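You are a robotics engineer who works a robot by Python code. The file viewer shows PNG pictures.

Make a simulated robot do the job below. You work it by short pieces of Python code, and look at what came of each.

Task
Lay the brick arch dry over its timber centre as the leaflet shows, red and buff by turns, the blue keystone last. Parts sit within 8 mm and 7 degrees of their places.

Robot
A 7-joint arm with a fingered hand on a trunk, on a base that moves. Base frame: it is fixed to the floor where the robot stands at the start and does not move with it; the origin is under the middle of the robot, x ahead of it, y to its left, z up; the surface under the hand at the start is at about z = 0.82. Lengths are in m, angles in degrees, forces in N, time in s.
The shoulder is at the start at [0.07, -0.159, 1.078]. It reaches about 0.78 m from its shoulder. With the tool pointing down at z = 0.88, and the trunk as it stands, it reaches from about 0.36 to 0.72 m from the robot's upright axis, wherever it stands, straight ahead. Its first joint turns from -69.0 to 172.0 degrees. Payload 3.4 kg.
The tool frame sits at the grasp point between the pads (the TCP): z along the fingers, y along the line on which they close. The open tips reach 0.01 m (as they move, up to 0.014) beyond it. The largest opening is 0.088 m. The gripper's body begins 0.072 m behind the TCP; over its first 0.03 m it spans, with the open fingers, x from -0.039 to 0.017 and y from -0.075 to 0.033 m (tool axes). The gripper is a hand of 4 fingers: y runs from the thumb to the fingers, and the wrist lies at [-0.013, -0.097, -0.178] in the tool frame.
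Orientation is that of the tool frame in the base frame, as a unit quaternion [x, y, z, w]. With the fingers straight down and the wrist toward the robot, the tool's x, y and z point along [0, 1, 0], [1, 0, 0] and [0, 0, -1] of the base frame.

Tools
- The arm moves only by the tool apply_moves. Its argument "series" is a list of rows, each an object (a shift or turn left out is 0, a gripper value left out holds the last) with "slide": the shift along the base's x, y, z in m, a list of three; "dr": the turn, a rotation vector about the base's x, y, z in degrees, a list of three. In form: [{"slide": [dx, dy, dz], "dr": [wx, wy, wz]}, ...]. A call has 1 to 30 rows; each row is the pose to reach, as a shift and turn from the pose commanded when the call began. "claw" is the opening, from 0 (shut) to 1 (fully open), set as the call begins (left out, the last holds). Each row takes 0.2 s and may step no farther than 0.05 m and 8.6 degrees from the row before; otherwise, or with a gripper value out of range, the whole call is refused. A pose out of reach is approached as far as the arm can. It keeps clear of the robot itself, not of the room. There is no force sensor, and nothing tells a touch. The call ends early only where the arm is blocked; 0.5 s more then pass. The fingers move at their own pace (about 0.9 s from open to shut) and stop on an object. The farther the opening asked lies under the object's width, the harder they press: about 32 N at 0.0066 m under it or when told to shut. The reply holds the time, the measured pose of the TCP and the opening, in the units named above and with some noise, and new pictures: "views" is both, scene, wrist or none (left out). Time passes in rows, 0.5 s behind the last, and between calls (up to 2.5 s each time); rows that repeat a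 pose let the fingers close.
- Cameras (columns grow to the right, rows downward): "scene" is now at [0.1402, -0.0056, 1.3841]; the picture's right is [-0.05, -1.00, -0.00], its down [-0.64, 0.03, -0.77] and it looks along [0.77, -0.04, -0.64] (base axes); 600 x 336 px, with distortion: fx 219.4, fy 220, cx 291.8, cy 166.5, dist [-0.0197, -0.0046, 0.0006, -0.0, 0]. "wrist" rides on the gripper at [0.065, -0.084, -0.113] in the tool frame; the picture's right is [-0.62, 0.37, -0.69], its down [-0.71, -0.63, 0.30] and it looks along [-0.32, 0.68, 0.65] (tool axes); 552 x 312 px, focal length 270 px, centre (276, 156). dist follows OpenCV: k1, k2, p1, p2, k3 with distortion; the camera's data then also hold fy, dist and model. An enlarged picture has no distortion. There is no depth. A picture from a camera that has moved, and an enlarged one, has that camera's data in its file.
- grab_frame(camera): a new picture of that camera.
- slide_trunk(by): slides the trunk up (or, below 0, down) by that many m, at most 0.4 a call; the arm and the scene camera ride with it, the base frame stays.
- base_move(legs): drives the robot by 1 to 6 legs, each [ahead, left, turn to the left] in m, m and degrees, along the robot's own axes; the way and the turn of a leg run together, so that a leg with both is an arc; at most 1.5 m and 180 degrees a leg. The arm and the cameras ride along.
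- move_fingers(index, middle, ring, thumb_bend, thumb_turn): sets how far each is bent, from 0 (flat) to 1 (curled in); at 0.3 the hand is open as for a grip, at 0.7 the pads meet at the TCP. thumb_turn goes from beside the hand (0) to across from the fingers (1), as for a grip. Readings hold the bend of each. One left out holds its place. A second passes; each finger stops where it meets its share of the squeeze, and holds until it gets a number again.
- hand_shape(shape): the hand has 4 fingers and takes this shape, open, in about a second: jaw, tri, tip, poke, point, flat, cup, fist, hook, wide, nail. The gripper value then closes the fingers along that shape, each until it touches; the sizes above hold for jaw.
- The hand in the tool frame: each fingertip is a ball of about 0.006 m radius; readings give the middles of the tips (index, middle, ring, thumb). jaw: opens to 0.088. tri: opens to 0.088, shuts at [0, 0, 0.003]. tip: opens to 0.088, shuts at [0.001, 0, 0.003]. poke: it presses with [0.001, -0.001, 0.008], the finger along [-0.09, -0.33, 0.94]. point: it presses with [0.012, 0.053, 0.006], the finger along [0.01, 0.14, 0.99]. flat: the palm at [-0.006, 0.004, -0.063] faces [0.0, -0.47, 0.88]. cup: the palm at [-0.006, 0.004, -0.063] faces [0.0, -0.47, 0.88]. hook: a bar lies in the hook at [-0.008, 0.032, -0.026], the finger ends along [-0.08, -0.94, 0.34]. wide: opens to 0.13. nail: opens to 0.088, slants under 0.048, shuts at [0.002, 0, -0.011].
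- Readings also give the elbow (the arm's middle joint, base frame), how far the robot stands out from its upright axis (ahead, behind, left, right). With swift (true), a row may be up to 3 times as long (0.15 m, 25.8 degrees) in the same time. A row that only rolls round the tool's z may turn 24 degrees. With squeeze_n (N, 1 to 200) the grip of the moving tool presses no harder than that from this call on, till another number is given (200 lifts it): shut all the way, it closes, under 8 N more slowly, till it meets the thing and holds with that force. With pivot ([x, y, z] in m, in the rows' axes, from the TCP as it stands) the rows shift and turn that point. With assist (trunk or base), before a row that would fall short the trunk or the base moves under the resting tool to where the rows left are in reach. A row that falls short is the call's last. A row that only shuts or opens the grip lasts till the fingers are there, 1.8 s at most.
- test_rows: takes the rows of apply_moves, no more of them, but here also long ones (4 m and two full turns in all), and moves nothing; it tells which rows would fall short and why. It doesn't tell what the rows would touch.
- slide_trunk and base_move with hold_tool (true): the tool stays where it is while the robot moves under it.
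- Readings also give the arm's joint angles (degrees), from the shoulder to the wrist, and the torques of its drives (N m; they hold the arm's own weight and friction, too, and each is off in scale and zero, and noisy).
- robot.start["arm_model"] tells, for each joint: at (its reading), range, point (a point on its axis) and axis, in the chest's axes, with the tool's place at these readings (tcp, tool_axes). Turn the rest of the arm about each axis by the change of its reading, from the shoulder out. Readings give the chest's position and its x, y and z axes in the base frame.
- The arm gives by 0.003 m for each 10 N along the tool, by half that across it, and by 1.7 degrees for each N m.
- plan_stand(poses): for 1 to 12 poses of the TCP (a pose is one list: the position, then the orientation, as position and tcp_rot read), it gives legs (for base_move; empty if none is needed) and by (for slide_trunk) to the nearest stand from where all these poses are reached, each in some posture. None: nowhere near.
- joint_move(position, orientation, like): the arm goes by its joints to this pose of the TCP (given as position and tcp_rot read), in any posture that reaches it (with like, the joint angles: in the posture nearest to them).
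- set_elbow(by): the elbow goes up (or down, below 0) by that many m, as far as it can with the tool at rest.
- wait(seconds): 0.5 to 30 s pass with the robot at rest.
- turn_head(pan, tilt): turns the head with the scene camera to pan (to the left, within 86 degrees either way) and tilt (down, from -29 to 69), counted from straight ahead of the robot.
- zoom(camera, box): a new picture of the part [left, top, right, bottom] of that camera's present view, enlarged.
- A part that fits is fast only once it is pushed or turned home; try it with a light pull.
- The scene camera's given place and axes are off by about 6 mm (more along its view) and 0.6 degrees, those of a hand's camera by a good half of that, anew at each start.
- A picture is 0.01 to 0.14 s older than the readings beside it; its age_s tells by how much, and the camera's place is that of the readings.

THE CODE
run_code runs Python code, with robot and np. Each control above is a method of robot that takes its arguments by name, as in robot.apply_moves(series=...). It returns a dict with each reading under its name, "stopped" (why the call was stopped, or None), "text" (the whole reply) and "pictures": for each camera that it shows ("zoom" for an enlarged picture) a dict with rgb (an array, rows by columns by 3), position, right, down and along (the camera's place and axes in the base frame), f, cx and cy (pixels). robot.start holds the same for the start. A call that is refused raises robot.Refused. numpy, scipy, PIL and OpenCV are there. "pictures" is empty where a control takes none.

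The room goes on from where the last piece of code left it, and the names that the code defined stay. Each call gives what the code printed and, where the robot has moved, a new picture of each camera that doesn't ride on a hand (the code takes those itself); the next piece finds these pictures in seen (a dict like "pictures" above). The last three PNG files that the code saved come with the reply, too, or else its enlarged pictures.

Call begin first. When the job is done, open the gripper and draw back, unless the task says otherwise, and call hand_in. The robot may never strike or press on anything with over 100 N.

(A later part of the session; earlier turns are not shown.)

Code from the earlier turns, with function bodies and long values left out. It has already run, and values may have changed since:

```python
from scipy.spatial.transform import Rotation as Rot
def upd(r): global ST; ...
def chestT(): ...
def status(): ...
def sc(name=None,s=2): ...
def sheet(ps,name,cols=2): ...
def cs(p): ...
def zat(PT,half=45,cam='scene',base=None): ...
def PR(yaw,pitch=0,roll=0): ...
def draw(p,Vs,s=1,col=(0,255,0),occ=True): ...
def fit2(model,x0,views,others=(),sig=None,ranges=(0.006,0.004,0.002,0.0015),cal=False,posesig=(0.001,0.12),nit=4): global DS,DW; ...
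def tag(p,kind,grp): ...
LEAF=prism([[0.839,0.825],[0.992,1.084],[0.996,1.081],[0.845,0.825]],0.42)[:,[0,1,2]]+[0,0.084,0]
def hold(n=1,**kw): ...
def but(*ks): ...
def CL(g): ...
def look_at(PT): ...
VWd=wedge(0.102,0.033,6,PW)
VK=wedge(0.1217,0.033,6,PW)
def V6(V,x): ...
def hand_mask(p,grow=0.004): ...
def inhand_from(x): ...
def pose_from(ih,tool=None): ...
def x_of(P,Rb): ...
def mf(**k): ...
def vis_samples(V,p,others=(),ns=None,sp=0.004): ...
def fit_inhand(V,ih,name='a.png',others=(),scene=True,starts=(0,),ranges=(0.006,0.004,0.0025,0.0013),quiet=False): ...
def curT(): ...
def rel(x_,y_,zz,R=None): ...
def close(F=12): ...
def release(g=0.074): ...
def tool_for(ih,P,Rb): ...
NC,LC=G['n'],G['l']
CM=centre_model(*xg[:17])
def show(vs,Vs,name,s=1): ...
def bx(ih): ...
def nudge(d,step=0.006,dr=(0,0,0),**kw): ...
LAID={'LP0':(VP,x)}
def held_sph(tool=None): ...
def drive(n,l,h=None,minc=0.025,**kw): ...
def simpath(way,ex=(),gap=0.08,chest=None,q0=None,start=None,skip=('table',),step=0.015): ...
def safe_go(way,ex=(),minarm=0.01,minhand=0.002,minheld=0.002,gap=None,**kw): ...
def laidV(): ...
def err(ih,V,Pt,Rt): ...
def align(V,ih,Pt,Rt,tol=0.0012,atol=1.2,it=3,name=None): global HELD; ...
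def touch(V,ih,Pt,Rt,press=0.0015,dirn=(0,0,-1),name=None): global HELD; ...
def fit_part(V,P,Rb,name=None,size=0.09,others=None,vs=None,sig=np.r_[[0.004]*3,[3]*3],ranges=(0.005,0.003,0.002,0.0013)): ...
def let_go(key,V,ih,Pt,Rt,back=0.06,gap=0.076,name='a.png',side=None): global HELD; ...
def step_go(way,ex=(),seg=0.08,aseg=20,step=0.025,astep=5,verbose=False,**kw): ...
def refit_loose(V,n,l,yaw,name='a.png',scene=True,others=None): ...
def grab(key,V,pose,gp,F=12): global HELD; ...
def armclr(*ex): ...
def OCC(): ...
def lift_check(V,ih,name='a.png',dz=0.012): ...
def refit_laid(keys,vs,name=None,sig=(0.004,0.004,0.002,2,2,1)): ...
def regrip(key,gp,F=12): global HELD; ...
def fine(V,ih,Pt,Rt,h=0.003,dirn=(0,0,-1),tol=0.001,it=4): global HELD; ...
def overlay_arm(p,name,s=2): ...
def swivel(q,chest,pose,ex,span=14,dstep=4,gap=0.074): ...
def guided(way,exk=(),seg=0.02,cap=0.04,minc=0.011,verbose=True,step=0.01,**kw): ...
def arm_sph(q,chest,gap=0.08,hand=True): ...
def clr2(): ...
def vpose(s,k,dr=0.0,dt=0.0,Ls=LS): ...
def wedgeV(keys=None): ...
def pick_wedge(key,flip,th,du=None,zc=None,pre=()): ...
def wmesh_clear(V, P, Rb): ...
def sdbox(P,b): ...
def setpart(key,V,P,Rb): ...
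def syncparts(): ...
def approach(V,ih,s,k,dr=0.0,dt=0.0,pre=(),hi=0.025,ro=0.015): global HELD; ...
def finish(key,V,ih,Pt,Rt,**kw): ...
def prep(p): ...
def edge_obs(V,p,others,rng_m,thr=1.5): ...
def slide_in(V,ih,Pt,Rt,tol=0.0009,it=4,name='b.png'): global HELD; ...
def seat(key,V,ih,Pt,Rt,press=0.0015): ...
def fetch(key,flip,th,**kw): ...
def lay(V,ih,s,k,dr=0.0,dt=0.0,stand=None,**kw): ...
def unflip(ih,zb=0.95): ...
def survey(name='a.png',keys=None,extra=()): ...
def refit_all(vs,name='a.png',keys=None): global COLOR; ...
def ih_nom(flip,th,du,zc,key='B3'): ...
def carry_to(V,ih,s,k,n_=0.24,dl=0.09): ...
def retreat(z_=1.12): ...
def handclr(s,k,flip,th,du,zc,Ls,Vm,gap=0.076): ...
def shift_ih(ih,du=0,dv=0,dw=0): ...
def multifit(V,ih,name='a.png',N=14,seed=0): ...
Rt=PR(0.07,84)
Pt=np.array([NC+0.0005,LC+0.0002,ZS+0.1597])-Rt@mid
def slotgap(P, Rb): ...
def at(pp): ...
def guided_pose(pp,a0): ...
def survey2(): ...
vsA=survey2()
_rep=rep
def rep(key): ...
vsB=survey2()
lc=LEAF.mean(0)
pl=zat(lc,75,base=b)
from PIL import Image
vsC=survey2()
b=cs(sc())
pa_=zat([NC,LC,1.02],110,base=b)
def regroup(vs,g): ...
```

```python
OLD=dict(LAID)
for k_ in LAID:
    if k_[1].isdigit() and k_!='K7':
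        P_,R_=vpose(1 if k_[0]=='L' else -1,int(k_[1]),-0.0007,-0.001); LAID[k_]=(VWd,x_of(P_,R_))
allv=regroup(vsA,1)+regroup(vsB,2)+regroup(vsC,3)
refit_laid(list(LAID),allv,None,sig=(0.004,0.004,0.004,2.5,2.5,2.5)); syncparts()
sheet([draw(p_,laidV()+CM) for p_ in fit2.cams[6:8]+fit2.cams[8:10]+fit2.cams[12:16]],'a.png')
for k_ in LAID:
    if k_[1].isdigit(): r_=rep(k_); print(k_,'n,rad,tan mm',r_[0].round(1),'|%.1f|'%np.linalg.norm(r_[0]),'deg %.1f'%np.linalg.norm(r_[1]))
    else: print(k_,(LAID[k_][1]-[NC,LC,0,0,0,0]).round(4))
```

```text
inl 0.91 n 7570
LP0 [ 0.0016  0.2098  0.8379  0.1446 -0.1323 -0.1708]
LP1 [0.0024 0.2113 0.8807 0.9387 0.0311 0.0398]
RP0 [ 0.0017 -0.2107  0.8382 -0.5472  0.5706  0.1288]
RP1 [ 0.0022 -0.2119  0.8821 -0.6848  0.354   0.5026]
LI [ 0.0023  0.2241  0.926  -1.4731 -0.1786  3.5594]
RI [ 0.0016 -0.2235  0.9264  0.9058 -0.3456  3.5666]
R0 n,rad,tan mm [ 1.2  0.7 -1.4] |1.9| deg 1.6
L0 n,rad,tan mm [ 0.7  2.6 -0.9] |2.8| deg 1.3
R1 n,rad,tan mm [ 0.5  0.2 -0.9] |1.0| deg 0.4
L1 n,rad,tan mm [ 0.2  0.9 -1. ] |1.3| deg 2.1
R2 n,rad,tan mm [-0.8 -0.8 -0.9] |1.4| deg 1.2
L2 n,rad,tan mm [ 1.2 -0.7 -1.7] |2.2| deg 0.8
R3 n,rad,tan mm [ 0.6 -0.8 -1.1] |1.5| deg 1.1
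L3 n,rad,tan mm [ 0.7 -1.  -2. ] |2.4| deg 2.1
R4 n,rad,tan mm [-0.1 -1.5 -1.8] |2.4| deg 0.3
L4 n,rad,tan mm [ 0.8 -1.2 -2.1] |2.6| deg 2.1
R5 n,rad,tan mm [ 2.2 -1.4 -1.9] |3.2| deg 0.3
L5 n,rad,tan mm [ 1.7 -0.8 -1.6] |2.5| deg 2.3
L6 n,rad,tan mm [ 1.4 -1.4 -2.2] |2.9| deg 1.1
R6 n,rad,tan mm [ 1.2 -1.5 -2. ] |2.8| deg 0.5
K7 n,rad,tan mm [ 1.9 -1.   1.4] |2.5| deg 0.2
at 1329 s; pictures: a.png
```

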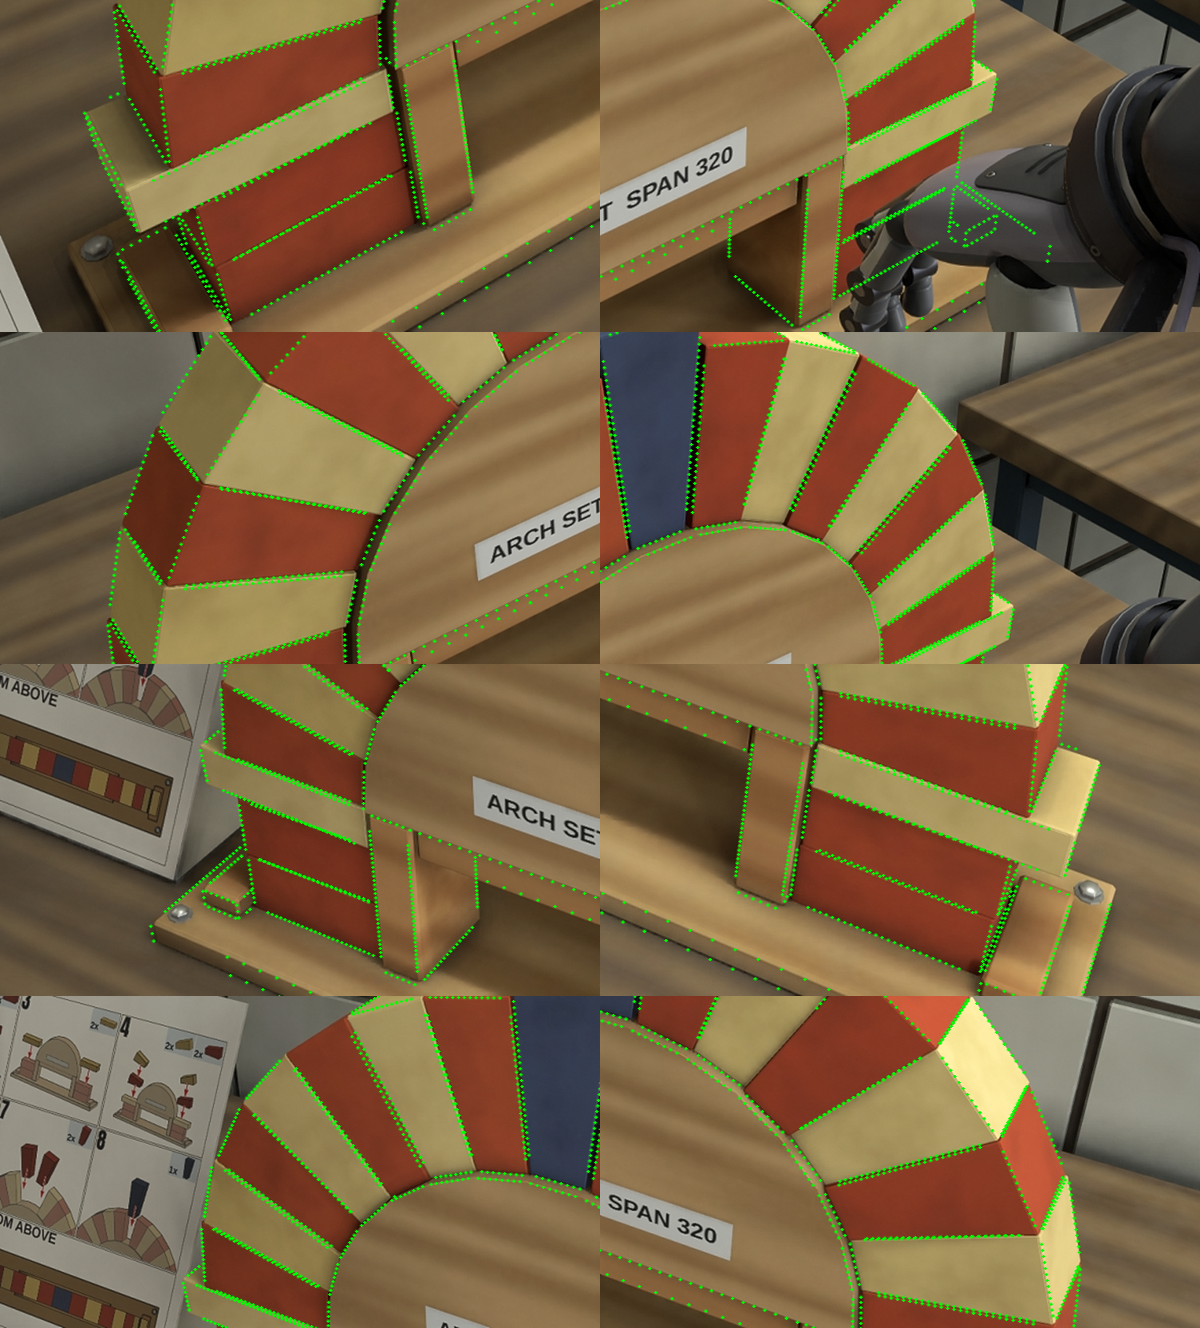

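```python
drive(0.05,chestT()[0][1],0); drive(0.05,LC+0.05,0); hold(1,claw=1.0); upd(robot.wait(seconds=8))
look_at([NC,LC,1.0]); b=cs(sc()); pa_=zat([NC,LC,1.02],105,base=b); Image.fromarray(pa_['rgb']).resize((1200,int(1200*pa_['rgb'].shape[0]/pa_['rgb'].shape[1])),Image.LANCZOS).save('b.png'); status()
```

```text
tcp [ 0.4121 -0.7746  1.1178] rotvec vs RD [ 0.1 -0.   0.2] gap 0.0871 q [147.6, 113.7, 65.0, 127.4, -100.0, -90.2, 15.3] chest [ 0.0509 -0.4143  1.208 ] hd 0.0 elbow [ 0.081 -0.837  1.131]
at 1343 s; pictures: scene, b.png
```

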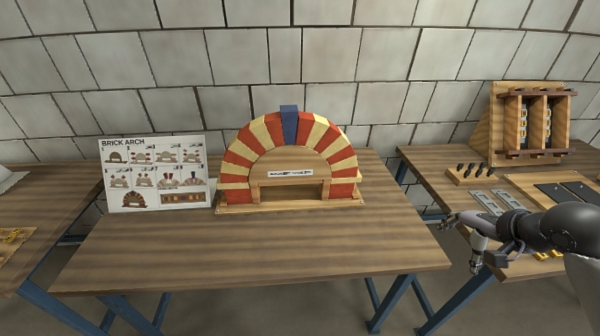

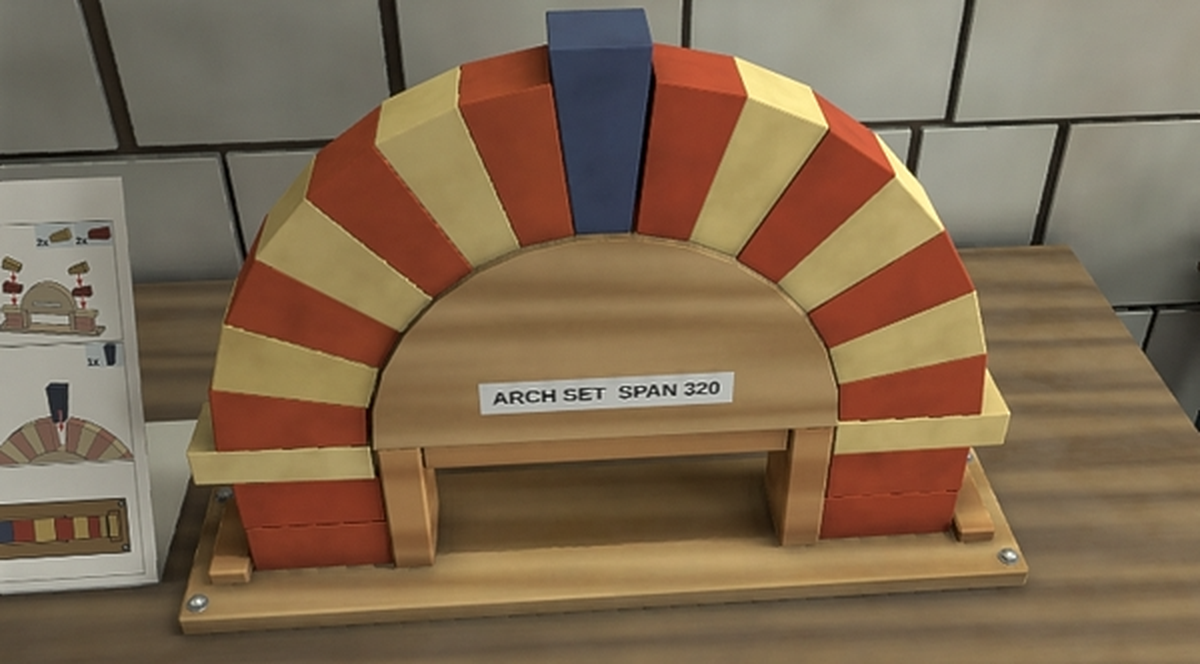

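Request:
hand_in()

```text
Handed in.
```

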